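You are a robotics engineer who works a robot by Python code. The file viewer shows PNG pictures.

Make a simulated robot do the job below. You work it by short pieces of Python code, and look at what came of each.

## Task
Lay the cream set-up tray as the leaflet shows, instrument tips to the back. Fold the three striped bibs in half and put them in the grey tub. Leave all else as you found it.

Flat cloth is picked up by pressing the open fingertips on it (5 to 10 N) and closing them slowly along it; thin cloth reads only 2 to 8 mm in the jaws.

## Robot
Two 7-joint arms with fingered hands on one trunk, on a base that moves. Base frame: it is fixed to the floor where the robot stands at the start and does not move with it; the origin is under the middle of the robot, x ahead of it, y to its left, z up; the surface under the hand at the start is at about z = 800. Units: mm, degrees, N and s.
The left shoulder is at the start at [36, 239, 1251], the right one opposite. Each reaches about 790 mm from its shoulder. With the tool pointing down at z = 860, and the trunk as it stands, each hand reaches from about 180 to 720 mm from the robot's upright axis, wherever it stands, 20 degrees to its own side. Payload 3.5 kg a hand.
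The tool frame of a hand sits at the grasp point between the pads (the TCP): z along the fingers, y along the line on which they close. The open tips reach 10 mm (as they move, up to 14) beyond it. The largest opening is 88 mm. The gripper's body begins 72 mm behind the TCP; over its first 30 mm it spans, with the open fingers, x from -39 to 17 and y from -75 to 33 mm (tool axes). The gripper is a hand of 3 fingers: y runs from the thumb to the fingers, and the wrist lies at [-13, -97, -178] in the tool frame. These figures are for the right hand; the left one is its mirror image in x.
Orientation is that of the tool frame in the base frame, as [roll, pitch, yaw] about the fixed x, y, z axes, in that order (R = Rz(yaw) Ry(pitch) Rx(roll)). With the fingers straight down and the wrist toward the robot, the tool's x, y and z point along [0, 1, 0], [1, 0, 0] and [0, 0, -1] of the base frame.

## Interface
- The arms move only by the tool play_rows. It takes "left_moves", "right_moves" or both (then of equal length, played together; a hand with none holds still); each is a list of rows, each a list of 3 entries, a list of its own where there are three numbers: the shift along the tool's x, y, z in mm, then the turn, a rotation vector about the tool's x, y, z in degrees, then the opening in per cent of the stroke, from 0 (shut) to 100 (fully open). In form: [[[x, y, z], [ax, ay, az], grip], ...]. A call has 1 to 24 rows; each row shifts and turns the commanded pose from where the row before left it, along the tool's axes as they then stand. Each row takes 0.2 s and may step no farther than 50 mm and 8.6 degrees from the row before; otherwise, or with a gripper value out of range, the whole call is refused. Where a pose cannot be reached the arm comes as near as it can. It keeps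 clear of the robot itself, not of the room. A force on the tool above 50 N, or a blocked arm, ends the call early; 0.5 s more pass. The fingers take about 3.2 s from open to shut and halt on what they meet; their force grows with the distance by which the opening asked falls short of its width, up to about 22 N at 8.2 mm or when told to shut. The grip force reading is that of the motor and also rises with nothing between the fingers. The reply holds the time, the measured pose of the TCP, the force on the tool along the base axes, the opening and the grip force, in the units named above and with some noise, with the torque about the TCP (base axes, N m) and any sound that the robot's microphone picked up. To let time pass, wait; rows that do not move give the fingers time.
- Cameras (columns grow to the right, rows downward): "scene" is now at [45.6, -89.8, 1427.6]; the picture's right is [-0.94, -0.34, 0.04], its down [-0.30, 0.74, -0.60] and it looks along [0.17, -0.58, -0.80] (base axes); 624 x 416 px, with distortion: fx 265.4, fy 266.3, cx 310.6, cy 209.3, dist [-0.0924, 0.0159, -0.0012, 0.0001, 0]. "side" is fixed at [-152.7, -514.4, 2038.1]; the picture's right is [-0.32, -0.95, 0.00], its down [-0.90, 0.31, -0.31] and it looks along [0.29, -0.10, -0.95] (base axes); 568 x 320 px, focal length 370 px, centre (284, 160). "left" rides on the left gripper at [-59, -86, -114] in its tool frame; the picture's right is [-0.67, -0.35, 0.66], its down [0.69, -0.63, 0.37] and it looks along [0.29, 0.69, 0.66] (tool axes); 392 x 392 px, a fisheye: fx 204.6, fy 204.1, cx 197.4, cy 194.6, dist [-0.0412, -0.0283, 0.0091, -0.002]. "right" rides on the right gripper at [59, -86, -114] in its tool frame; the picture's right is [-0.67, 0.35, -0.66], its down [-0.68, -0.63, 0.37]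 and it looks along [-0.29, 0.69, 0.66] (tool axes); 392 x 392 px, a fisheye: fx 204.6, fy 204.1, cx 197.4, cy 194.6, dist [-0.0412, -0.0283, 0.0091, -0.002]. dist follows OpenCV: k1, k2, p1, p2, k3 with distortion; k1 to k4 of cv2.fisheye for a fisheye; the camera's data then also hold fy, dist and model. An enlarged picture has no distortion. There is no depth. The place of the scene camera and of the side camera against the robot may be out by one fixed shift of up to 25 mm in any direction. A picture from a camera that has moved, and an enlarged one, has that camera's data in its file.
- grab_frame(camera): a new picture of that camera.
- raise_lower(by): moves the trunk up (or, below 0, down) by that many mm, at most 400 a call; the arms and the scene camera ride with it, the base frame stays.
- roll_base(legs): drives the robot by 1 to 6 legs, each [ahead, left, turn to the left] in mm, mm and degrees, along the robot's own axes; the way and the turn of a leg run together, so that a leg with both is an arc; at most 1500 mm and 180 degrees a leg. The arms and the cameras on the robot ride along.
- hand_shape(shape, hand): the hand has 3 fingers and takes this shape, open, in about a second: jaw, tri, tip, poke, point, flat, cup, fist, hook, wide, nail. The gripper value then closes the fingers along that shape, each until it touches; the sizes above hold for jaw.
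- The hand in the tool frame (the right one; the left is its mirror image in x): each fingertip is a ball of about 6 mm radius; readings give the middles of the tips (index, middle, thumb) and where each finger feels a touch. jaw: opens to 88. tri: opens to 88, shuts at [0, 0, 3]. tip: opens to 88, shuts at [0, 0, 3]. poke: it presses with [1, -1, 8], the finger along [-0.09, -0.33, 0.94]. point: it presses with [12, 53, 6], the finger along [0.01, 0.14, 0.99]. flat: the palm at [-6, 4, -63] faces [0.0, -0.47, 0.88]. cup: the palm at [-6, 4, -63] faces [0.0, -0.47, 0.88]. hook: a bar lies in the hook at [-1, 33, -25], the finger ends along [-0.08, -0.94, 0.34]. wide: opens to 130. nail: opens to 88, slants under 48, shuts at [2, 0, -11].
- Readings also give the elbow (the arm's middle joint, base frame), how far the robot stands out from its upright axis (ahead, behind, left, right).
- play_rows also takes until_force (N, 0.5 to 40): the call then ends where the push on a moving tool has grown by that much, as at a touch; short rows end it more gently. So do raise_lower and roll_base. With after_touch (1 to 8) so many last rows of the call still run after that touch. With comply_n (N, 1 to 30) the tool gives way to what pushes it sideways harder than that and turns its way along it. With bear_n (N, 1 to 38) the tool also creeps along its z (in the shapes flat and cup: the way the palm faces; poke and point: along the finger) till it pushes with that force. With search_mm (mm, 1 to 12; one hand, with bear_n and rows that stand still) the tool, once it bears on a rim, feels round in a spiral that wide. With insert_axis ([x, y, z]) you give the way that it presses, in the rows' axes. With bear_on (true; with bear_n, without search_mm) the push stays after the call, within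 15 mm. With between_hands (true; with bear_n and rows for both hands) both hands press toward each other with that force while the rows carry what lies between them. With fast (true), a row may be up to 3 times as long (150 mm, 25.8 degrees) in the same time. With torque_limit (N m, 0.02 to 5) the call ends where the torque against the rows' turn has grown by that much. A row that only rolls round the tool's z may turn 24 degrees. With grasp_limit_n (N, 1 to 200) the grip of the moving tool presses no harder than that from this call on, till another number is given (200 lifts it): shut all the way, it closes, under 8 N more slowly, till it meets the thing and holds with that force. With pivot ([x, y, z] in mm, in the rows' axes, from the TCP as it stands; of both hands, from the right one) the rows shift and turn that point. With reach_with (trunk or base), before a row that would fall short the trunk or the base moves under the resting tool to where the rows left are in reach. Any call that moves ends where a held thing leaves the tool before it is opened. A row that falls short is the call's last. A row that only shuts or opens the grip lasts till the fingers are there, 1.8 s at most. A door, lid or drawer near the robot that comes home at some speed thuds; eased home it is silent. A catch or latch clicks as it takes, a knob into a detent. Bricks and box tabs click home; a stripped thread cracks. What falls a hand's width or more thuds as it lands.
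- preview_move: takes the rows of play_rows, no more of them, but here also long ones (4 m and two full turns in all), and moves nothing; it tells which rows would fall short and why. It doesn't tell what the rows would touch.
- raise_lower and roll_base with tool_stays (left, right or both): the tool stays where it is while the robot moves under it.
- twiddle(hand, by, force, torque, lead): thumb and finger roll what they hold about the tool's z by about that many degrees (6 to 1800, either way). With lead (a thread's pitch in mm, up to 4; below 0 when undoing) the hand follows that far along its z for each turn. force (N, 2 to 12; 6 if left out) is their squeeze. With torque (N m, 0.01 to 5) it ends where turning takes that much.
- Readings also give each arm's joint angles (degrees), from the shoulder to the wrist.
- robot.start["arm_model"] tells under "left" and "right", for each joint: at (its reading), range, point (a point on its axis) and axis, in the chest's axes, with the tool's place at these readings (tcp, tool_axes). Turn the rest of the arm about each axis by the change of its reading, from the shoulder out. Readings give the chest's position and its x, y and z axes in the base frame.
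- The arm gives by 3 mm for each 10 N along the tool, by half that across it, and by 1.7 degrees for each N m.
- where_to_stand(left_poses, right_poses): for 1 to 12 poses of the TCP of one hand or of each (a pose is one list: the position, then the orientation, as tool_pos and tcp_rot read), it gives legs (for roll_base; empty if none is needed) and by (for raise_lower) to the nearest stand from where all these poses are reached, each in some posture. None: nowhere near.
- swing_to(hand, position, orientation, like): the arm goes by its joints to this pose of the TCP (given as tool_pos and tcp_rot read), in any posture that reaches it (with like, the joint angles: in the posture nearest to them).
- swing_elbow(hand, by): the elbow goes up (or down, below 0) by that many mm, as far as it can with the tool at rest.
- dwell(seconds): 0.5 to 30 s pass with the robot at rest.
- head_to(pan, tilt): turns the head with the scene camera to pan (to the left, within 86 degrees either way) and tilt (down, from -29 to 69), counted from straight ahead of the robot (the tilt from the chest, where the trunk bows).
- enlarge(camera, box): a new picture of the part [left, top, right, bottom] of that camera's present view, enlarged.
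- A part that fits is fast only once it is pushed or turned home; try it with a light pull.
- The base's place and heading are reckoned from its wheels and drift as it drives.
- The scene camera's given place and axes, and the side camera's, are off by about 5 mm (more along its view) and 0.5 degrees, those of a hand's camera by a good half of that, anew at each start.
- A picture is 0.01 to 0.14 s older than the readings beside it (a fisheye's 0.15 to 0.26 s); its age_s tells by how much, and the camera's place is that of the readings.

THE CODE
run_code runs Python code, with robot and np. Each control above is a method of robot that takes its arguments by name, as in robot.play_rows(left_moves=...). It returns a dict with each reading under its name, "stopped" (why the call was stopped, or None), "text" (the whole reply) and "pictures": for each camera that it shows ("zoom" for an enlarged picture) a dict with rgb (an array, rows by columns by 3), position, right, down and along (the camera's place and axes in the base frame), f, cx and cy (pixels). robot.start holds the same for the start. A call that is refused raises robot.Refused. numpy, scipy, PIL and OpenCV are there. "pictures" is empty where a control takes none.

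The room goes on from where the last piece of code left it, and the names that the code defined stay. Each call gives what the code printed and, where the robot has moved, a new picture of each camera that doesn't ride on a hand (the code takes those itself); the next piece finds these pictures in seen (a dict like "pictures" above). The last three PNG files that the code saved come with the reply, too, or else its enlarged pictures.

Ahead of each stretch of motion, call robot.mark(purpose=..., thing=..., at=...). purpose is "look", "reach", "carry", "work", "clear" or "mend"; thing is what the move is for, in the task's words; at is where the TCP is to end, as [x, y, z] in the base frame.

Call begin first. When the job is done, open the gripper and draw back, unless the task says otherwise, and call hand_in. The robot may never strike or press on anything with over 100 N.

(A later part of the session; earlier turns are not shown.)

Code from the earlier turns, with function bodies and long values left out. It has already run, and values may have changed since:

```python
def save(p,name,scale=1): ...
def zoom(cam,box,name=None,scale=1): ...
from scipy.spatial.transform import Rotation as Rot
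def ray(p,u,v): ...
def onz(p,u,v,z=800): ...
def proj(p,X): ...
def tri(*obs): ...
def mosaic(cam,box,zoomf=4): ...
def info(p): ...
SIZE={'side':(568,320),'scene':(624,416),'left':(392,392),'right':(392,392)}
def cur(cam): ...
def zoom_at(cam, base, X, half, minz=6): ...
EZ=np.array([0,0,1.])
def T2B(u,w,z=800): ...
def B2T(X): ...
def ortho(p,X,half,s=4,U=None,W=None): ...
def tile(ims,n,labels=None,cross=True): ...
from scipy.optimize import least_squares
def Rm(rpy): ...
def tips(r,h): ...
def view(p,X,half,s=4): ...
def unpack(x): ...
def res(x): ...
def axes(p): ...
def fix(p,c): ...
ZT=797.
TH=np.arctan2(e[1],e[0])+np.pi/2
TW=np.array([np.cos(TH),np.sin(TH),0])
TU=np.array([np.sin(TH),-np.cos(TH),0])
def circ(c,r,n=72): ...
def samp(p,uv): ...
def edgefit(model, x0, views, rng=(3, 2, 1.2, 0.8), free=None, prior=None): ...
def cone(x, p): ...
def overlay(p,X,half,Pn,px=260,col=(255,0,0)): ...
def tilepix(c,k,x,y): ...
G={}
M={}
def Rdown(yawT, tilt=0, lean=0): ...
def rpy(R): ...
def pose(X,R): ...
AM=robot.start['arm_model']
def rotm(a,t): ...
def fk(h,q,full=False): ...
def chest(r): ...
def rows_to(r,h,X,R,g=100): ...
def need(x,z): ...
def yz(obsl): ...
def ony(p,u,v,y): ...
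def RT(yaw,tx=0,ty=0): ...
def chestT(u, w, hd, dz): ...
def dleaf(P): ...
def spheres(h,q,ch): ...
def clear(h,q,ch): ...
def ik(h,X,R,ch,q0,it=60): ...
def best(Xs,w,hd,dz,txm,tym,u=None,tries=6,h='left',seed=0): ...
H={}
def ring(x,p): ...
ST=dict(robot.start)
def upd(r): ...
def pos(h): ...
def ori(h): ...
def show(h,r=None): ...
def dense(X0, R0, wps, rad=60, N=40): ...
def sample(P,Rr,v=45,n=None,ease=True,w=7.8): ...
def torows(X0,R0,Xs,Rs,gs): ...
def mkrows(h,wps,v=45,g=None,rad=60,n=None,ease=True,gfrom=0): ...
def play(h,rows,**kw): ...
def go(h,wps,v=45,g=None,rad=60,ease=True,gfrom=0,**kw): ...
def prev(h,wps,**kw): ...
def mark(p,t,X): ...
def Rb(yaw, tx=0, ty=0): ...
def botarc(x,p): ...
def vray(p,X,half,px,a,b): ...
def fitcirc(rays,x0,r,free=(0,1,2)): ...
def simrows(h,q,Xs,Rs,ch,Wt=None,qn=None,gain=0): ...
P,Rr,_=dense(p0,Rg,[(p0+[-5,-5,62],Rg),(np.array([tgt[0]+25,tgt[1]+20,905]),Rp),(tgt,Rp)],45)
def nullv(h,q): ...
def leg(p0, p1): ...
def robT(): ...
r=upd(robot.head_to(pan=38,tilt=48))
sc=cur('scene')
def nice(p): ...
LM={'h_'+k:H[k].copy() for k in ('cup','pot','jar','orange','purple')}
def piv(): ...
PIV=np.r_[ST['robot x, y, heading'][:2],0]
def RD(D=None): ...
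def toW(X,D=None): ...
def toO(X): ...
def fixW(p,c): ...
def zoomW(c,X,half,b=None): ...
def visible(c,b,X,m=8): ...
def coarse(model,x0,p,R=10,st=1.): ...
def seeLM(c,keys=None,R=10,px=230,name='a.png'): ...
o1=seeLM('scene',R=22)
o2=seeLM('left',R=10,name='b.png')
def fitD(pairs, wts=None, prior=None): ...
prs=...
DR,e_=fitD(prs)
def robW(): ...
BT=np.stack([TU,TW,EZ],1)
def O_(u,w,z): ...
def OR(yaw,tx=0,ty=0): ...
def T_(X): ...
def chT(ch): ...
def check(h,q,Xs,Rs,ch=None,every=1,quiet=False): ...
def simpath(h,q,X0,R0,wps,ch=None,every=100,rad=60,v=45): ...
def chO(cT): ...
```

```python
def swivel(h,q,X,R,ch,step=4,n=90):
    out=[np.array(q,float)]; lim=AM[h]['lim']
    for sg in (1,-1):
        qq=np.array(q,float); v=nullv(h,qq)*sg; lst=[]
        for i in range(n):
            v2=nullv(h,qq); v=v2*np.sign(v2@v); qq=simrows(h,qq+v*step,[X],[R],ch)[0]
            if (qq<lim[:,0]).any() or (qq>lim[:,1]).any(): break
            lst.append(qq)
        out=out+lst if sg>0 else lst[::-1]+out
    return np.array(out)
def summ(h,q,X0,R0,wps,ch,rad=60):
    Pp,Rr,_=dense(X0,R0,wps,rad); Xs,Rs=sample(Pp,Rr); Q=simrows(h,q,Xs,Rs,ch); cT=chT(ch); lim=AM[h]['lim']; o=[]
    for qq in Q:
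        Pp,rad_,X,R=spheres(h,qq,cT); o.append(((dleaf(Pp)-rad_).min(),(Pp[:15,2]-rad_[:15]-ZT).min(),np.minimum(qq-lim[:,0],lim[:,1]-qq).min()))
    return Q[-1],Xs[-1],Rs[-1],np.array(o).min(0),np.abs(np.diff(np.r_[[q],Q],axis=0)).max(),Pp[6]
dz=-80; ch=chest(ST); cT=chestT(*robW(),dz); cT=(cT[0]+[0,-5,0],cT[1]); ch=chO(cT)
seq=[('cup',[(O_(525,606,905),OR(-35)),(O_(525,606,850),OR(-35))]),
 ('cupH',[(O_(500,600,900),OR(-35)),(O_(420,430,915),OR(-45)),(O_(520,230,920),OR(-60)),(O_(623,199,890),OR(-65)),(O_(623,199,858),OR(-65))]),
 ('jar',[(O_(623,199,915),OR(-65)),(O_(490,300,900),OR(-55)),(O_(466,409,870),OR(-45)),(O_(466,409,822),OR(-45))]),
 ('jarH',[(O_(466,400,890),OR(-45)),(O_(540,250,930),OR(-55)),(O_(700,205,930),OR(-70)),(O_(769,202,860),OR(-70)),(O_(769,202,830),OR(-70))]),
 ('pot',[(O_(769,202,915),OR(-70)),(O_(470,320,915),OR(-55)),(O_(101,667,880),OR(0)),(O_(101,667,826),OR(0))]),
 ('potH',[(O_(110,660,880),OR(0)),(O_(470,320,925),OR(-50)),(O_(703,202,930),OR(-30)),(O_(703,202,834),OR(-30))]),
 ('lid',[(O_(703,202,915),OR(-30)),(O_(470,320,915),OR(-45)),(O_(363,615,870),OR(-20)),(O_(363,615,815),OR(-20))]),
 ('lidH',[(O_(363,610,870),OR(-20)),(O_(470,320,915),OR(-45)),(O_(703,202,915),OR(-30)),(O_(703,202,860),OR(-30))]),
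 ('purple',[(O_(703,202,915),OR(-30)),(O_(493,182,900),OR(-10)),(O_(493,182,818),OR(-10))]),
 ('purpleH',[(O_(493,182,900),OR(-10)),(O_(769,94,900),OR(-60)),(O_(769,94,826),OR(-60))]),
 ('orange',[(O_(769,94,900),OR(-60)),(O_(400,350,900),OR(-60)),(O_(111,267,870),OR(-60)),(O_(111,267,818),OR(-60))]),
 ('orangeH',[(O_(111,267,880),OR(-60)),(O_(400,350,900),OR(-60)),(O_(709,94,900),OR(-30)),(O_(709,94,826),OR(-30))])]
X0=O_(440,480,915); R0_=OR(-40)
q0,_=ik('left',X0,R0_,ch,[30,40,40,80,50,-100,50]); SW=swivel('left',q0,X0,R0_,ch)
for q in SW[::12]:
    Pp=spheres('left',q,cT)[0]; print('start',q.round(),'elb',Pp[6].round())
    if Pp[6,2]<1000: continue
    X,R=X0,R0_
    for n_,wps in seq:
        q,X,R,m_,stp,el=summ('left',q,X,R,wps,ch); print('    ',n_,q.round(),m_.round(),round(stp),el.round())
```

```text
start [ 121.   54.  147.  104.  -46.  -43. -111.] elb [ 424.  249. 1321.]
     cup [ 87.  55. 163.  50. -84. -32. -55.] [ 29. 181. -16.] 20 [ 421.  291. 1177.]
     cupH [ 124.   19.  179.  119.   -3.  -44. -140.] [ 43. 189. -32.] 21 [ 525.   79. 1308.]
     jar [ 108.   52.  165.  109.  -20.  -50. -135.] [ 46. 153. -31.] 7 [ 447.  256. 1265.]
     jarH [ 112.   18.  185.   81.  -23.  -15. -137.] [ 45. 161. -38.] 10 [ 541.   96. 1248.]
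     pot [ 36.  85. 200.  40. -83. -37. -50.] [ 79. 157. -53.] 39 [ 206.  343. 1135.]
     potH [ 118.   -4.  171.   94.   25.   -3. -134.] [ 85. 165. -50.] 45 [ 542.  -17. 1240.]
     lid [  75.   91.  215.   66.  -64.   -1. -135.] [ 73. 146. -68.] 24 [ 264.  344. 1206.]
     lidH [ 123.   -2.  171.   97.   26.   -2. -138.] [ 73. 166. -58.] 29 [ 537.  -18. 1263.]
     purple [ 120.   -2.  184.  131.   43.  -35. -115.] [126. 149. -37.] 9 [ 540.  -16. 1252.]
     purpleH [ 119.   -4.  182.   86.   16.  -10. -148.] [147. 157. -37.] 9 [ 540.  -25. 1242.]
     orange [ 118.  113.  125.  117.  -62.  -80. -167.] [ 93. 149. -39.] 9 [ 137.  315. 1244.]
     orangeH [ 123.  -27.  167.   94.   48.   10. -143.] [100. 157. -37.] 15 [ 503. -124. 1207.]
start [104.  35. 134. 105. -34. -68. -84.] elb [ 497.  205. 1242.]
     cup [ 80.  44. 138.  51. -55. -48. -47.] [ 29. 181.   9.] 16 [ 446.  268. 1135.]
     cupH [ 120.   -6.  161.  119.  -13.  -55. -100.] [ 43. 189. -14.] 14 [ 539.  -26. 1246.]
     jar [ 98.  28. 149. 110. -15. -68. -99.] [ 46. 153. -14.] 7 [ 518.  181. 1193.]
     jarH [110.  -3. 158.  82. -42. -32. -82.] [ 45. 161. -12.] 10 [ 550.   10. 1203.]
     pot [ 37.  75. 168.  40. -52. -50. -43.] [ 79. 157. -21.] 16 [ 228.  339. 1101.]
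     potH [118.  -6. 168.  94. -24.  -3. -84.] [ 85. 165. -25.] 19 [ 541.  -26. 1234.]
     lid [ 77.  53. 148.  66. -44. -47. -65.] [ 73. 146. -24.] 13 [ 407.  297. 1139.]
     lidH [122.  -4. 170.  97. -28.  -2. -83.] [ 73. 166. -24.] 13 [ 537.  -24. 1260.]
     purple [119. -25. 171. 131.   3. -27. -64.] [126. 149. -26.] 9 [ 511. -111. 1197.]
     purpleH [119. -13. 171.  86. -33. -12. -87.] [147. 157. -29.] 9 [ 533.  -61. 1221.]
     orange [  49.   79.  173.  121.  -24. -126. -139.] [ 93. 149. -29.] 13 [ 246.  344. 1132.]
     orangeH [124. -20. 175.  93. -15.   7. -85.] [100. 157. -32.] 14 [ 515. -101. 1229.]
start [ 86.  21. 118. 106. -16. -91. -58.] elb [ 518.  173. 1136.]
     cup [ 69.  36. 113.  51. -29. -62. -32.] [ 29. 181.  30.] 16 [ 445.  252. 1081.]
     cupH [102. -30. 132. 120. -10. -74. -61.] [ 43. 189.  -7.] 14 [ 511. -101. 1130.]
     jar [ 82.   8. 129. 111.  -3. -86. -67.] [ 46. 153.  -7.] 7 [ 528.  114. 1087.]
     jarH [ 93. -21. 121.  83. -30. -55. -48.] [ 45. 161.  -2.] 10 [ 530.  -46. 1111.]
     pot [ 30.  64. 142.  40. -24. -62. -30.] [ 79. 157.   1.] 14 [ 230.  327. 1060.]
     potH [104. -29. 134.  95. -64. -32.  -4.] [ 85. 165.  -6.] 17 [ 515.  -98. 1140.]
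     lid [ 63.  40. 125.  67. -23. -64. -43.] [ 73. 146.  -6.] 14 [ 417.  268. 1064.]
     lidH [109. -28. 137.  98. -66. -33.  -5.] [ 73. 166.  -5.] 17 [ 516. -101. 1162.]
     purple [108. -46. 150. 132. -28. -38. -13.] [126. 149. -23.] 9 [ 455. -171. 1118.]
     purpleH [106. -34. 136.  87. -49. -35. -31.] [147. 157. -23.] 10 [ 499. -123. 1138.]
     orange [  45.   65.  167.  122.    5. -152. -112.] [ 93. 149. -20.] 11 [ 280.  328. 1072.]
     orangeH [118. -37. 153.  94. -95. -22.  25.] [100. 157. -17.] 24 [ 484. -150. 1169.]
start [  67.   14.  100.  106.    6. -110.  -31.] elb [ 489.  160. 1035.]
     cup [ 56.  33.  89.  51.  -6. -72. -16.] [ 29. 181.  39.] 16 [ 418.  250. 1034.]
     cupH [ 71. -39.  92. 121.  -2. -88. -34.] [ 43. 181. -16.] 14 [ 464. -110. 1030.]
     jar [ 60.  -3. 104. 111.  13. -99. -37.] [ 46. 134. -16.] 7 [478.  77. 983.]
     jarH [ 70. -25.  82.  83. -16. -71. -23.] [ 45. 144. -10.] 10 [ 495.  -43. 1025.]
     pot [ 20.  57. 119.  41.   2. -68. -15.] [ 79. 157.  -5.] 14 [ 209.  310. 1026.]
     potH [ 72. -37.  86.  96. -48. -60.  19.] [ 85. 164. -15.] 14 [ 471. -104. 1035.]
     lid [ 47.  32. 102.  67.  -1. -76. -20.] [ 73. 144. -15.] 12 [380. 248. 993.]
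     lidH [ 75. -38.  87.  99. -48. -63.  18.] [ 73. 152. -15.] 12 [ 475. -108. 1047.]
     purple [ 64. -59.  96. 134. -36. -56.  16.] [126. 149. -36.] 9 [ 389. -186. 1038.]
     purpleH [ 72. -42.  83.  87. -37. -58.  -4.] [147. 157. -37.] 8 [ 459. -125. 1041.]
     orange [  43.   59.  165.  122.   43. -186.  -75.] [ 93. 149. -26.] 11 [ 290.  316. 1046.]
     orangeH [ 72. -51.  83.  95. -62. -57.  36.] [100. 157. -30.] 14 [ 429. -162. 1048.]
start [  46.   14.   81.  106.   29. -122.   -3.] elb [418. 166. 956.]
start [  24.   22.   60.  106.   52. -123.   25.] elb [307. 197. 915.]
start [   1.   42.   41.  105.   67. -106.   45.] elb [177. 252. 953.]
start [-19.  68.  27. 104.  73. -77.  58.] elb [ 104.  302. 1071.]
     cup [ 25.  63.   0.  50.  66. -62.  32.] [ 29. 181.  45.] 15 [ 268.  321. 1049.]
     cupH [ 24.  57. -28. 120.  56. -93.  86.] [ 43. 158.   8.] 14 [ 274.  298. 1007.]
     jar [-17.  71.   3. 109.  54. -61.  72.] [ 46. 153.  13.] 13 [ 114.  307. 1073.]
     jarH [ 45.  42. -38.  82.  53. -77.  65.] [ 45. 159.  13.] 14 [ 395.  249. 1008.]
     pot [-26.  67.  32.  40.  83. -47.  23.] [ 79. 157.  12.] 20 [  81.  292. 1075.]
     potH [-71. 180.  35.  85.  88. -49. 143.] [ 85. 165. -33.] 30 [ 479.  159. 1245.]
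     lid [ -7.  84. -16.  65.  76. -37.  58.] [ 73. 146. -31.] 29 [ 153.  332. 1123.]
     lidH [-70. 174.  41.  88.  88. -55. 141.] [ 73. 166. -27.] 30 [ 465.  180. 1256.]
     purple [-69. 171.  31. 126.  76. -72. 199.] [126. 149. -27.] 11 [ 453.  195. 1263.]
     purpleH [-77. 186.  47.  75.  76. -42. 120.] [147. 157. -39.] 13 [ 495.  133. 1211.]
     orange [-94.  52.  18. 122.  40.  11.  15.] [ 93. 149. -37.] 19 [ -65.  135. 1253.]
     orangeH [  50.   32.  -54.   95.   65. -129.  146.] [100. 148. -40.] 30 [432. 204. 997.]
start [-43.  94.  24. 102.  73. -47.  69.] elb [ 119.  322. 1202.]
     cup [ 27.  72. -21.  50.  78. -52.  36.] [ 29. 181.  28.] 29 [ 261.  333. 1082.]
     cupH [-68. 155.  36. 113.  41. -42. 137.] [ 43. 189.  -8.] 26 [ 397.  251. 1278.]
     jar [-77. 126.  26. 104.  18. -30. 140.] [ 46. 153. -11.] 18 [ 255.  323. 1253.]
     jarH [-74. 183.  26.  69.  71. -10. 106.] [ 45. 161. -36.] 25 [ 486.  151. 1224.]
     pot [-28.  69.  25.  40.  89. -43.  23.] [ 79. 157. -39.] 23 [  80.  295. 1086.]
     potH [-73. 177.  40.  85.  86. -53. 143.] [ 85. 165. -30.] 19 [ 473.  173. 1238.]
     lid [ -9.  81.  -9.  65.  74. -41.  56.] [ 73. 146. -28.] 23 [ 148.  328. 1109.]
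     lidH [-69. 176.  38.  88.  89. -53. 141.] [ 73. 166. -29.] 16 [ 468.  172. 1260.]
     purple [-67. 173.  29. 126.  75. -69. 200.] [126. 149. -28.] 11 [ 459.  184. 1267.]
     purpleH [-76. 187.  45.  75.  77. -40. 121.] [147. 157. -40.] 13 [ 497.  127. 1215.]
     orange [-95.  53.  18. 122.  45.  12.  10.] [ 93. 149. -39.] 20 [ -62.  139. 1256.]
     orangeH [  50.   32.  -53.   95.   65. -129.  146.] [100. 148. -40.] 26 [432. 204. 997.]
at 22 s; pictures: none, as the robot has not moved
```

```python
mark('reach','pink cup',toO(M['cup'][:3]+EZ*55))
r=upd(robot.raise_lower(by=-80)); show('left',r); print(ST['chest axes'],ST['trunk travel left (down, up)'],ST['stands out'],ST['right_tool_pos'],ST['robot x, y, heading'])
ch=chest(ST); cT=chT(ch); print(cT[0])
def jpath(h,q0,q1,ch,n=12):
    cT=chT(ch)
    for t in np.linspace(0,1,n):
        q=np.array(q0)+(np.array(q1)-q0)*t; Pp,rad,X,R=spheres(h,q,cT)
        print('%.2f'%t,'tcp',X.round(),'z',R[:,2].round(2),'elb',Pp[6].round(),'leaf %.0f low %.0f'%((dleaf(Pp)-rad).min(),(Pp[:15,2]-rad[:15]-ZT).min()))
X0=O_(440,480,915); R0_=OR(-40)
q0,_=ik('left',X0,R0_,ch,[-8,52,34,105,70,-95,50]); SW=swivel('left',q0,X0,R0_,ch,n=12)
for q in SW[::4]:
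    Pp=spheres('left',q,cT)[0]; print('start',q.round(),'elb',Pp[6].round())
    X,R=X0,R0_
    for n_,wps in seq[:8]:
        q,X,R,m_,stp,el=summ('left',q,X,R,wps,ch); print('    ',n_,q.round(),m_.round(),round(stp),el.round())
jpath('left',np.array(ST['left_joint angles']),q0,ch)
```

```text
left t 24.0 stop None pos [ -80.2 -552.8  931.4] rot [180.0, -0.3, -7.4] F [-0.7, 0.6, -1.1] gap 87.7 gf 0.0 q [44.3, -0.6, -37.5, 109.8, 54.6, -147.7, 107.2] elbow [161.0, -387.0, 934.0] chest [1.8, -124.9, 1167.2]
[[-0.1272, -0.9846, -0.1196], [0.9917, -0.1283, 0.0018], [-0.0171, -0.1184, 0.9928]] [-243.0, 211.0] [510.0, 260.0, 300.0, 550.0] [-493.3, -238.1, 874.4] [8.5, -116.7, -97.5]
[ 264.59 -200.44 1167.2 ]
start [  14.   29.   53.  107.   61. -119.   35.] elb [254. 218. 916.]
     cup [ 31.  45.  40.  54.  40. -77.  17.] [29. 74. 42.] 15 [320. 285. 994.]
     cupH [  15.   11.    7.  121.   42. -114.   49.] [43. 22.  5.] 14 [297. 119. 876.]
     jar [   4.   18.   41.  112.   50. -100.   29.] [46. 25. 10.] 11 [217. 152. 882.]
     jarH [ 36.  17.  -2.  85.  36. -91.  43.] [45. 29. 10.] 12 [399. 154. 927.]
     pot [ -4.  54.  78.  41.  44. -67.   8.] [79. 35. 11.] 15 [ 139.  287. 1013.]
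     potH [  30.   10.   -4.   97.   22. -119.   91.] [85. 29.  9.] 15 [378. 118. 902.]
     lid [ 10.  41.  53.  68.  42. -78.  24.] [73. 28. 10.] 11 [221. 261. 953.]
     lidH [  32.    8.   -1.  100.   23. -124.   89.] [73. 27. 10.] 11 [389. 108. 905.]
start [   6.   36.   47.  106.   66. -113.   41.] elb [209. 237. 932.]
     cup [ 29.  48.  34.  54.  45. -75.  20.] [29. 89. 42.] 15 [ 307.  292. 1000.]
     cupH [  15.   22.    0.  121.   48. -112.   59.] [43. 40.  5.] 14 [282. 167. 890.]
     jar [ -2.  25.  34. 111.  52. -95.  36.] [46. 43. 11.] 10 [182. 177. 898.]
     jarH [ 37.  23.  -9.  85.  40. -89.  48.] [45. 47. 10.] 11 [395. 179. 937.]
     pot [ -7.  55.  73.  41.  49. -65.  11.] [79. 58. 11.] 15 [ 129.  286. 1018.]
     potH [  32.   21.  -15.   97.   36. -123.  105.] [85. 50.  9.] 15 [375. 169. 920.]
     lid [  5.  46.  45.  68.  48. -75.  30.] [73. 54. 10.] 11 [195. 270. 967.]
     lidH [  34.   21.  -13.  100.   40. -129.  106.] [73. 55. 10.] 11 [383. 170. 925.]
start [  -1.   44.   41.  106.   69. -104.   46.] elb [169. 256. 958.]
     cup [ 27.  51.  27.  54.  50. -73.  24.] [ 29. 114.  43.] 15 [ 294.  300. 1008.]
     cupH [  15.   33.   -7.  121.   51. -108.   68.] [43. 65.  6.] 14 [273. 214. 914.]
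     jar [ -7.  35.  28. 111.  54. -88.  44.] [46. 68. 11.] 8 [149. 209. 926.]
     jarH [ 38.  28. -16.  85.  44. -87.  53.] [45. 81. 10.] 10 [393. 203. 951.]
     pot [-11.  56.  65.  41.  56. -62.  14.] [79. 94. 12.] 15 [ 117.  285. 1026.]
     potH [  36.   32.  -27.   97.   48. -123.  117.] [85. 96. 10.] 15 [378. 216. 952.]
     lid [ -1.  52.  35.  67.  55. -69.  37.] [ 73. 100.  11.] 13 [169. 283. 991.]
     lidH [  38.   34.  -27.  100.   55. -128.  121.] [ 73. 114.  11.] 12 [385. 225. 964.]
start [ -8.  52.  36. 106.  71. -95.  51.] elb [138. 274. 994.]
     cup [ 25.  56.  18.  53.  56. -70.  27.] [ 29. 147.  43.] 15 [ 281.  308. 1019.]
     cupH [  17.   43.  -14.  121.   54. -103.   76.] [43. 99.  6.] 14 [270. 255. 948.]
     jar [-12.  46.  20. 111.  55. -80.  53.] [ 46. 104.  11.] 9 [123. 245. 969.]
     jarH [ 40.  35. -25.  85.  48. -84.  59.] [ 45. 122.  11.] 10 [393. 228. 971.]
     pot [-17.  59.  55.  41.  65. -58.  18.] [ 79. 128.  12.] 15 [ 103.  285. 1040.]
     potH [  41.   40.  -37.   98.   56. -120.  125.] [ 85. 135.  10.] 15 [385. 246. 984.]
     lid [ -7.  62.  21.  67.  62. -60.  45.] [ 73. 139.  11.] 15 [ 147.  301. 1033.]
     lidH [  44.   43.  -38.  100.   63. -124.  129.] [ 73. 153.  11.] 16 [ 391.  257. 1002.]
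start [-15.  61.  32. 105.  73. -85.  55.] elb [ 115.  290. 1036.]
     cup [ 23.  60.   9.  53.  62. -66.  31.] [ 29. 181.  43.] 15 [ 270.  317. 1034.]
     cupH [ 21.  53. -22. 122.  56. -97.  83.] [ 43. 136.   6.] 14 [273. 287. 985.]
     jar [-17.  60.  12. 110.  55. -69.  63.] [ 46. 143.  12.] 11 [ 110.  282. 1026.]
     jarH [ 43.  40. -33.  85.  52. -80.  64.] [ 45. 144.  11.] 13 [394. 247. 993.]
     pot [-22.  63.  42.  40.  76. -51.  20.] [ 79. 151.  13.] 14 [  91.  288. 1060.]
     potH [  46.   46.  -45.   98.   61. -117.  130.] [ 85. 162.  11.] 22 [ 392.  263. 1011.]
     lid [-12.  78.  -1.  67.  72. -43.  55.] [ 73. 146.  11.] 28 [ 146.  325. 1101.]
     lidH [-65. 176.  36.  91.  88. -52. 144.] [ 73. 166. -29.] 22 [ 477.  171. 1267.]
start [-22.  69.  29. 105.  74. -74.  58.] elb [ 103.  303. 1082.]
     cup [ 23.  65.  -0.  53.  68. -61.  33.] [ 29. 181.  44.] 15 [ 263.  325. 1051.]
     cupH [ 25.  60. -29. 122.  56. -92.  88.] [ 43. 168.   6.] 16 [ 278.  307. 1017.]
     jar [-20.  76.   2. 110.  52. -57.  75.] [ 46. 153.  11.] 15 [ 120.  314. 1095.]
     jarH [ 46.  44. -39.  85.  54. -77.  68.] [ 45. 161.  11.] 16 [ 397.  259. 1010.]
     pot [-27.  67.  31.  40.  87. -45.  22.] [ 79. 157.   9.] 24 [  86.  293. 1079.]
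     potH [-69. 177.  36.  88.  85. -51. 146.] [ 85. 165. -30.] 25 [ 484.  168. 1247.]
     lid [-100.  136.   16.   58.   78.   11.   96.] [ 73. 146. -34.] 32 [ 295.  326. 1196.]
     lidH [-69. 172.  43.  91.  86. -58. 143.] [ 73. 166. -25.] 26 [ 469.  191. 1256.]
start [-30.  78.  27. 104.  74. -64.  62.] elb [ 102.  313. 1128.]
     cup [ 23.  69. -10.  53.  73. -57.  36.] [ 29. 181.  41.] 16 [ 259.  332. 1068.]
     cupH [ 28.  64. -34. 122.  56. -89.  91.] [ 43. 188.   5.] 26 [ 283.  317. 1037.]
     jar [-17.  91. -12. 110.  46. -46.  91.] [ 46. 153.  11.] 24 [ 151.  334. 1161.]
     jarH [-74. 177.  34.  73.  67. -17. 106.] [ 45. 161. -30.] 20 [ 484.  178. 1224.]
     pot [-28.  68.  28.  40.  90. -44.  22.] [ 79. 157. -30.] 25 [  86.  294. 1084.]
     potH [-71. 175.  40.  88.  84. -54. 145.] [ 85. 165. -28.] 20 [ 480.  179. 1241.]
     lid [-11.  81.  -5.  67.  74. -41.  56.] [ 73. 146. -27.] 24 [ 149.  328. 1110.]
     lidH [-66. 174.  38.  91.  87. -54. 143.] [ 73. 166. -27.] 19 [ 474.  179. 1263.]
0.00 tcp [ 689. -108.  933.] z [-0.  0. -1.] elb [444.  49. 934.] leaf 279 low 85
0.09 tcp [690. -54. 900.] z [-0.09 -0.06 -0.99] elb [424.  76. 921.] leaf 256 low 72
0.18 tcp [683.   1. 870.] z [-0.16 -0.12 -0.98] elb [400. 104. 910.] leaf 241 low 61
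0.27 tcp [670.  59. 844.] z [-0.19 -0.18 -0.96] elb [373. 130. 903.] leaf 231 low 54
0.36 tcp [650. 117. 824.] z [-0.21 -0.23 -0.95] elb [343. 154. 900.] leaf 168 low 51
0.45 tcp [625. 175. 811.] z [-0.2  -0.26 -0.94] elb [312. 177. 900.] leaf 109 low 51
0.55 tcp [596. 233. 806.] z [-0.17 -0.28 -0.95] elb [280. 198. 906.] leaf 58 low 57
0.64 tcp [565. 290. 809.] z [-0.14 -0.27 -0.95] elb [248. 217. 915.] leaf 14 low 66
0.73 tcp [531. 344. 821.] z [-0.1  -0.23 -0.97] elb [217. 234. 929.] leaf -21 low 80
0.82 tcp [498. 395. 843.] z [-0.07 -0.17 -0.98] elb [188. 249. 947.] leaf 23 low 98
0.91 tcp [467. 440. 875.] z [-0.03 -0.1  -0.99] elb [161. 262. 969.] leaf 60 low 120
1.00 tcp [440. 480. 915.] z [ 0.  0. -1.] elb [138. 274. 994.] leaf 94 low 145
at 24 s; pictures: scene, side
```

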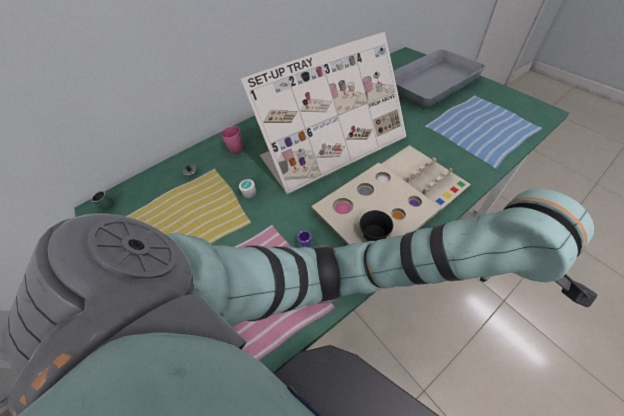

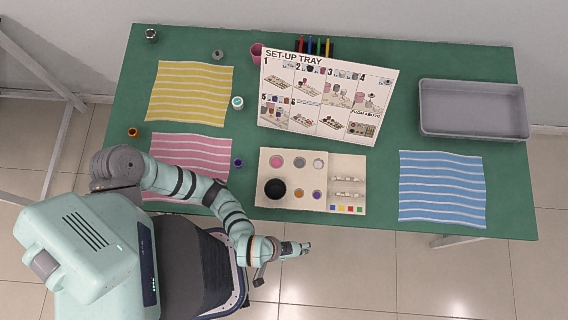

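```python
qc=np.array(ST['left_joint angles']); X,R=pos('left'),ori('left')
wps=[(O_(640,130,905),OR(-65)),(O_(450,340,900),OR(-50)),(O_(430,520,915),OR(-40)),(O_(525,606,910),OR(-35))]
SW=swivel('left',qc,X,R,ch,n=40)
for q in SW[::5]:
    el0=spheres('left',q,cT)[0][6]
    q2,_,_,m_,stp,el=summ('left',q,X,R,wps,ch,rad=90); print(q.round(),el0.round(),'->',q2.round(),m_.round(),round(stp),el.round())
simpath('left',qc,X,R,wps,ch,every=2,rad=90);
prev('left',wps,rad=90)
```

```text
[  31.  -22.  -25.  108.   16. -130.   69.] [389. -59. 919.] -> [ 35.  45.  45.  60.  40. -90.  20.] [25. 19.  2.] 13 [ 333.  289. 1007.]
[  35.  -15.  -28.  109.   28. -137.   80.] [405. -25. 917.] -> [ 32.  49.  39.  60.  46. -88.  24.] [25. 24.  8.] 13 [ 317.  296. 1011.]
[  39.   -9.  -32.  109.   40. -143.   93.] [422.   8. 921.] -> [ 29.  53.  31.  60.  52. -85.  28.] [25. 41.  8.] 13 [ 298.  306. 1019.]
[  44.   -2.  -37.  109.   52. -146.  105.] [441.  43. 932.] -> [ 26.  58.  22.  59.  59. -81.  32.] [25. 62.  8.] 13 [ 279.  316. 1034.]
[  50.    6.  -43.  109.   63. -147.  116.] [463.  79. 954.] -> [ 23.  66.  10.  59.  68. -74.  36.] [25. 91.  9.] 13 [ 260.  328. 1059.]
[  58.   14.  -51.  110.   72. -142.  126.] [488. 116. 992.] -> [ 23.  76.  -9.  59.  79. -63.  40.] [ 25. 133.   9.] 19 [ 246.  341. 1100.]
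[  68.   21.  -61.  110.   77. -133.  132.] [ 511.  143. 1042.] -> [-84. 155. -14.  47.  53.  32. 127.] [ 25. 187. -18.] 25 [ 387.  285. 1212.]
[  78.   26.  -71.  111.   80. -121.  135.] [ 529.  155. 1098.] -> [ 37.  89. -49.  60.  96. -46.  41.] [ 25. 232.   6.] 19 [ 253.  348. 1163.]
[  89.   29.  -82.  111.   81. -109.  138.] [ 540.  154. 1154.] -> [ 55.  92. -77.  61. 104. -37.  39.] [ 25. 232.   6.] 15 [ 266.  347. 1191.]
[100.  29. -93. 111.  82. -97. 140.] [ 545.  141. 1208.] -> [ 70.  93. -99.  61. 110. -32.  36.] [ 25. 232.   6.] 14 [ 278.  345. 1208.]
[ 111.   28. -104.  111.   82.  -84.  142.] [ 544.  117. 1258.] -> [  82.   91. -118.   61.  119.  -27.   32.] [ 25. 232.   6.] 16 [ 292.  342. 1221.]
[ 121.   24. -114.  110.   82.  -71.  144.] [ 537.   82. 1301.] -> [  90.   89. -133.   60.  128.  -23.   26.] [ 25. 232.  -4.] 23 [ 304.  339. 1231.]
0 tcp [687. -90. 929.] q [  43.    2.  -37.  112.   55. -147.  106.] elb [438.  61. 930.] leaf 268 low 81 lim 17 err 0.0
2 tcp [669.  -8. 920.] q [  36.   12.  -30.  121.   58. -146.  102.] elb [405. 116. 916.] leaf 231 low 67 lim 18 err 0.0
4 tcp [649.  78. 911.] q [  30.   24.  -22.  126.   61. -137.   96.] elb [361. 179. 919.] leaf 214 low 70 lim 18 err 0.0
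6 tcp [611. 157. 905.] q [  21.   35.  -12.  131.   63. -128.   89.] elb [299. 226. 928.] leaf 193 low 79 lim 13 err 0.0
8 tcp [554. 225. 903.] q [   7.   43.    1.  135.   65. -119.   83.] elb [222. 251. 943.] leaf 138 low 94 lim 9 err 0.0
10 tcp [495. 291. 901.] q [  -7.   46.   17.  135.   67. -108.   72.] elb [147. 251. 963.] leaf 89 low 114 lim 9 err 0.0
12 tcp [453. 369. 903.] q [-14.  47.  30. 126.  70. -99.  60.] elb [113. 247. 977.] leaf 70 low 128 lim 18 err 0.0
14 tcp [439. 455. 909.] q [-11.  50.  36. 110.  72. -94.  50.] elb [125. 265. 990.] leaf 88 low 141 lim 34 err 0.0
16 tcp [462. 540. 913.] q [  2.  56.  32.  89.  69. -89.  42.] elb [ 181.  296. 1007.] leaf 83 low 158 lim 55 err 0.0
18 tcp [513. 595. 911.] q [ 20.  59.  22.  65.  63. -82.  35.] elb [ 257.  316. 1030.] leaf 30 low 181 lim 63 err 0.0
19 tcp [525. 606. 910.] q [ 25.  60.  20.  59.  61. -80.  33.] elb [ 275.  319. 1038.] leaf 25 low 189 lim 57 err 0.0
   min leaf 25, arm over table 67, joint margin 8, err 0.0
20 rows: in reach
at 24 s; pictures: scene, side
```

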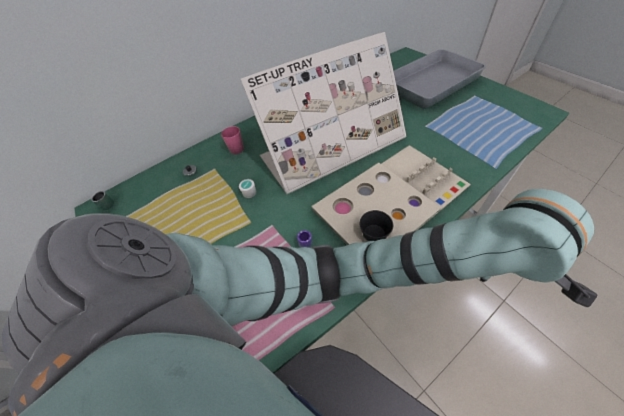

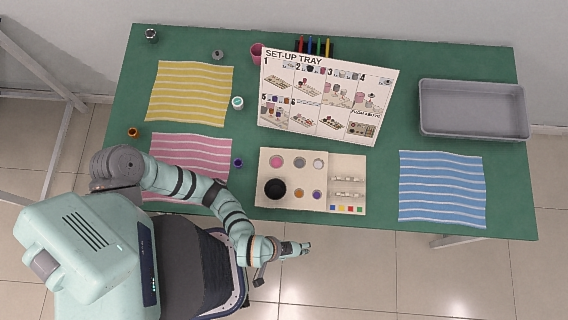

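```python
def sim(h,wps,rad=60,every=100,v=45): return simpath(h,np.array(ST[h+'_joint angles']),pos(h),ori(h),wps,None,every,rad,v)
def Tgt(k,z,R,xo=-1.5): return toO(np.r_[M[k][:2],z])+R@[xo,0,0]
Rg=OR(-48)
wps=[(O_(640,130,905),OR(-65)),(O_(450,340,900),OR(-55)),(O_(430,520,910),OR(-50)),(Tgt('cup',900,Rg),Rg)]
sim('left',wps,90); prev('left',wps,rad=90)
mark('reach','pink cup',Tgt('cup',848,Rg))
r=go('left',wps,rad=90,g=88)
print('T',T_(pos('left')),T_(ST['left_elbow']))
o=seeLM('left',['r_cup'],R=5,px=400); save(cur('left'),'b.png',2)
```

```text
0 tcp [687. -90. 929.] q [  43.    2.  -37.  112.   55. -147.  106.] elb [438.  61. 930.] leaf 268 low 81 lim 17 err 0.0
19 tcp [526. 605. 900.] q [ 26.  60.  22.  54.  69. -77.  13.] elb [ 277.  320. 1041.] leaf 46 low 192 lim 52 err 0.0
   min leaf 46, arm over table 67, joint margin 9, err 0.0
20 rows: in reach
left t 29.0 stop None pos [ 644.  -678.8  898.2] rot [180.0, 0.1, 19.0] F [-1.1, 1.5, -1.6] gap 78.2 gf 0.0 q [24.9, 61.8, 18.2, 53.7, 72.1, -74.6, 13.4] elbow [481.0, -334.0, 1047.0] chest [4.5, -125.1, 1167.2]
   {"left joints allow a turn about the tool's z of": [30.0, -90.0]}
T [525.47 606.51 898.2 ] [ 271.08  322.35 1047.  ]
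left r_cup [ 0.51 -1.69] 1.59 0.23
at 29 s; pictures: scene, side, b.png
```

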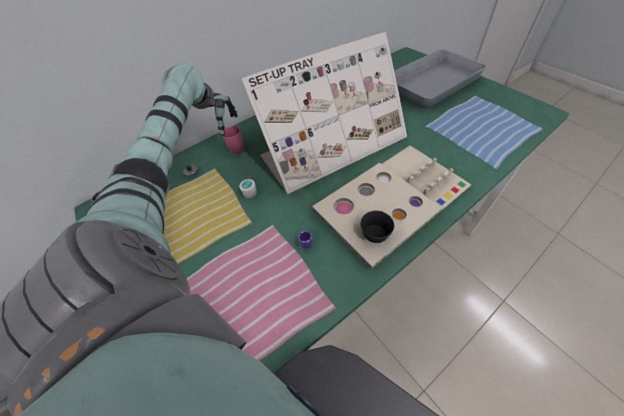

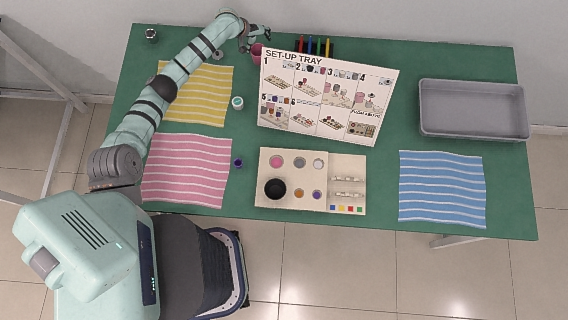

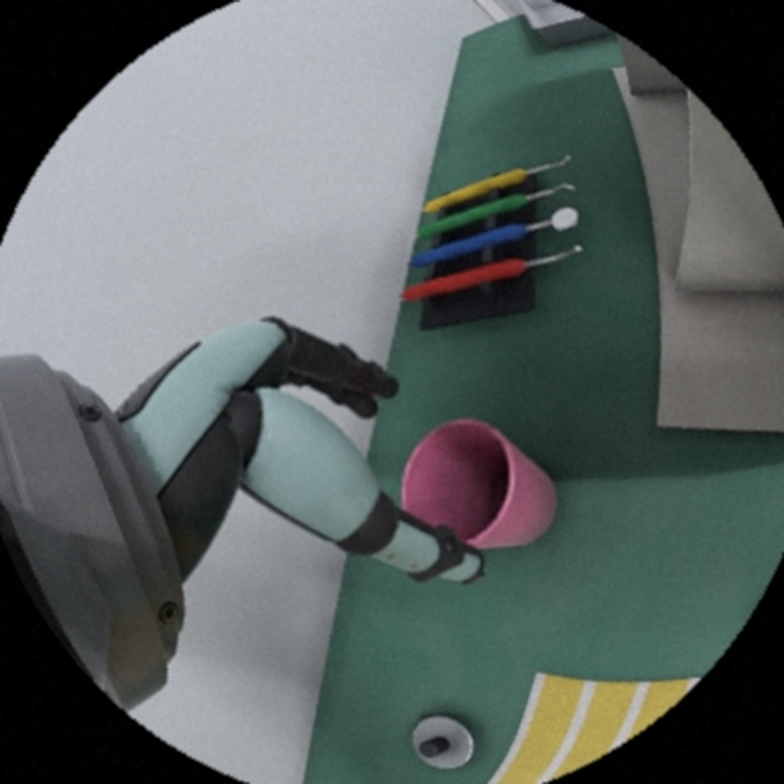

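```python
def zW(c,box,name=None,scale=2):
    raw=zoom(c,box,name,scale); q=fixW(raw,c); q['raw']={k:v for k,v in raw.items() if k!='rgb'}; return q
RK1=zW('left',[195,70,295,170],'a.png',2.5); FN1=zW('left',[262,20,392,230],'b.png',2.5)
LD1=zoomW('left',G['lid'],32); save(LD1,'c.png',2)
CU1=o['r_cup'][0]
```

```text
at 29 s; pictures: a.png, b.png, c.png
```

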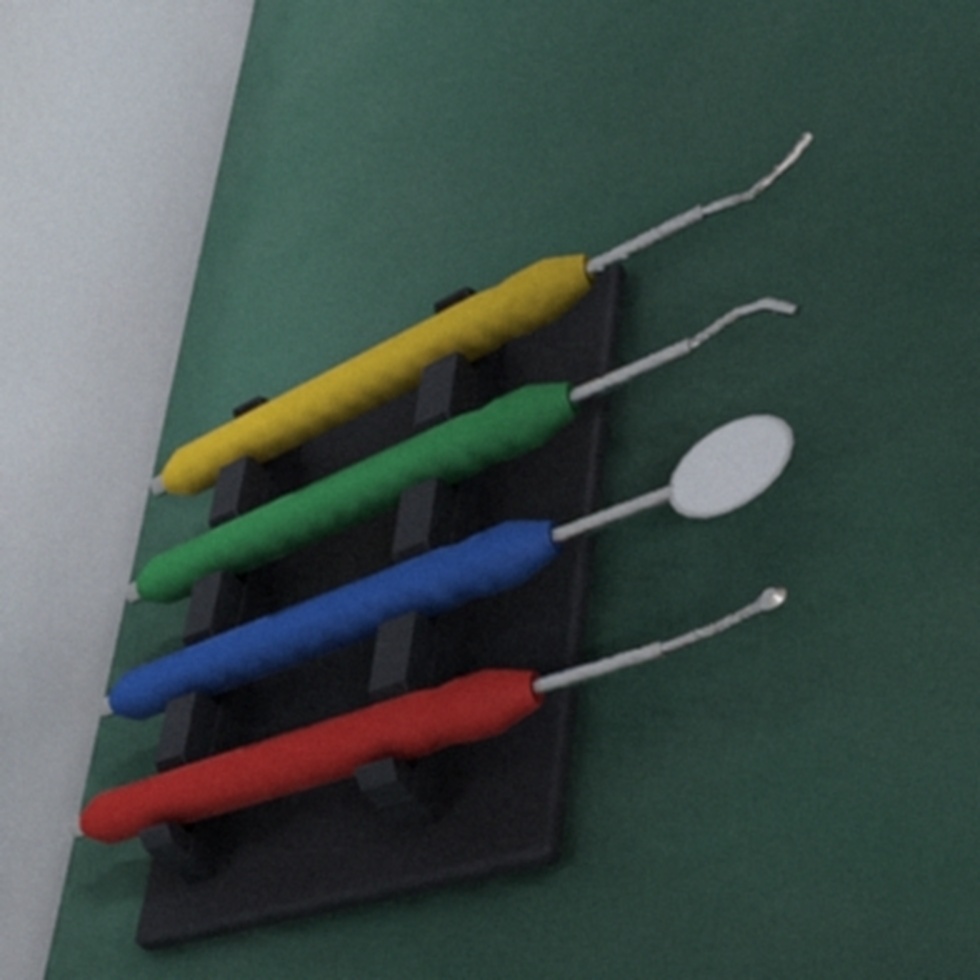

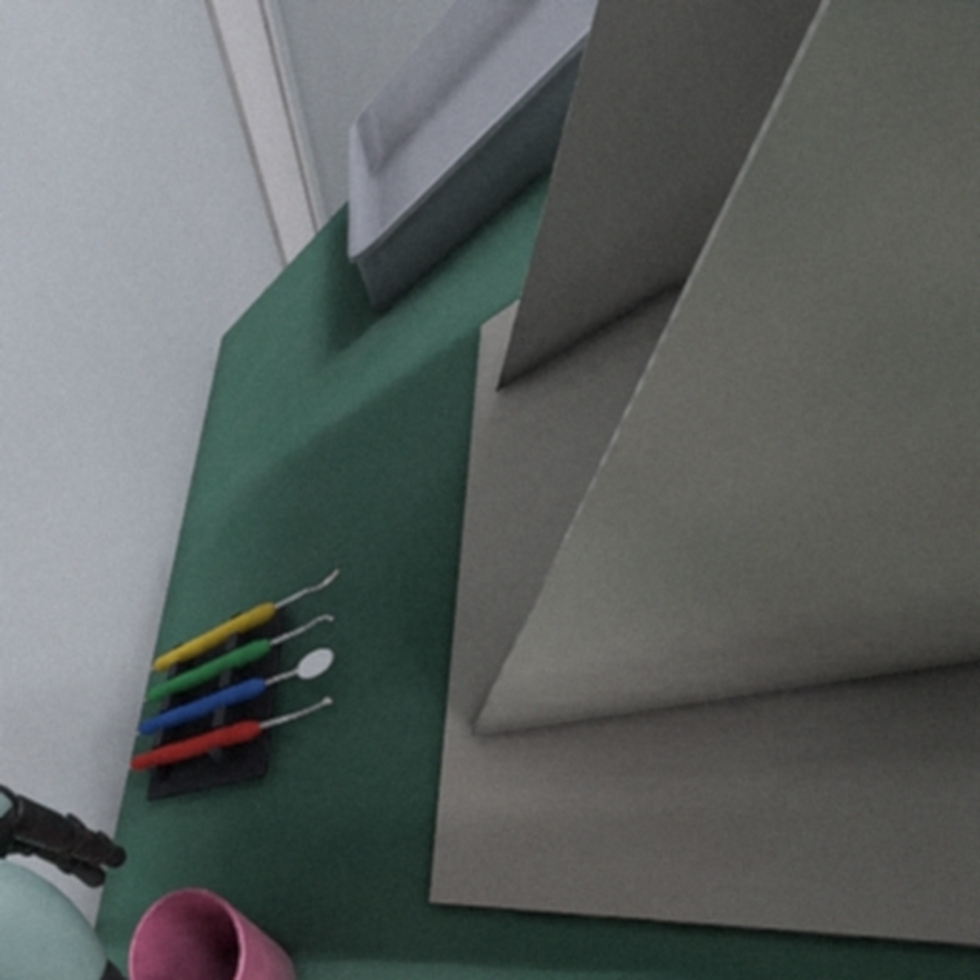

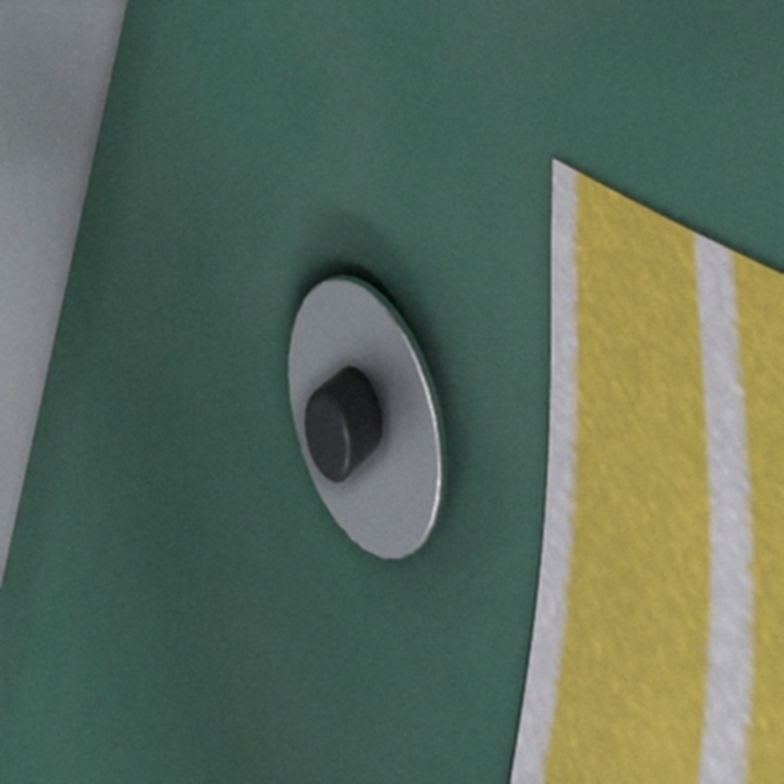

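```python
tg=Tgt('cup',849,Rg)+[0.3,-1.0,0]
rows,_,_=mkrows('left',[(tg,Rg)],v=25)
r=play('left',rows+[[[0,0,0],[0,0,0],55],[[0,0,0],[0,0,0],55]],grasp_limit_n=4)
print(ST['left_fingertips'])
z=zoomW('left',M['cup'][:3]+EZ*40,50); Pn,_,ok=cone(M['cup'],z); im1=overlay(z,M['cup'][:3]+EZ*40,55,Pn[ok][::2],600)
z2=zoomW('scene',M['cup'][:3]+EZ*40,50); Pn,_,ok=cone(M['cup'],z2); tile([im1,overlay(z2,M['cup'][:3]+EZ*40,55,Pn[ok][::2],600)],2,None,False).save('a.png')
RK2=zW('left',[175,40,295,160],'b.png',2.5); FN2=zW('left',[250,20,392,200],'c.png',2.5)
```

```text
left t 31.5 stop None pos [ 642.8 -678.8  849.5] rot [-179.9, 0.1, 19.5] F [-0.8, 1.3, -0.5] gap 50.6 gf 3.8 q [25.3, 58.3, 16.7, 48.7, 68.8, -67.2, 8.5] elbow [471.0, -338.0, 1031.0] chest [4.5, -125.0, 1167.2]
   {'left_mean force': [-0.81, 1.38, -0.44], 'left_touch': [[-3.6, 27.6, 2.7], [8.9, 27.8, 2.8], [0.7, -26.2, 3.2]], 'right_mean force': [0.21, 0.1, -1.36], "left joints allow a turn about the tool's z of": [20.0, -80.0]}
[[-5.7, 32.3, 2.8], [8.8, 31.2, 4.1], [0.1, -30.9, 3.1]]
at 32 s; pictures: scene, side, a.png, b.png, c.png
```

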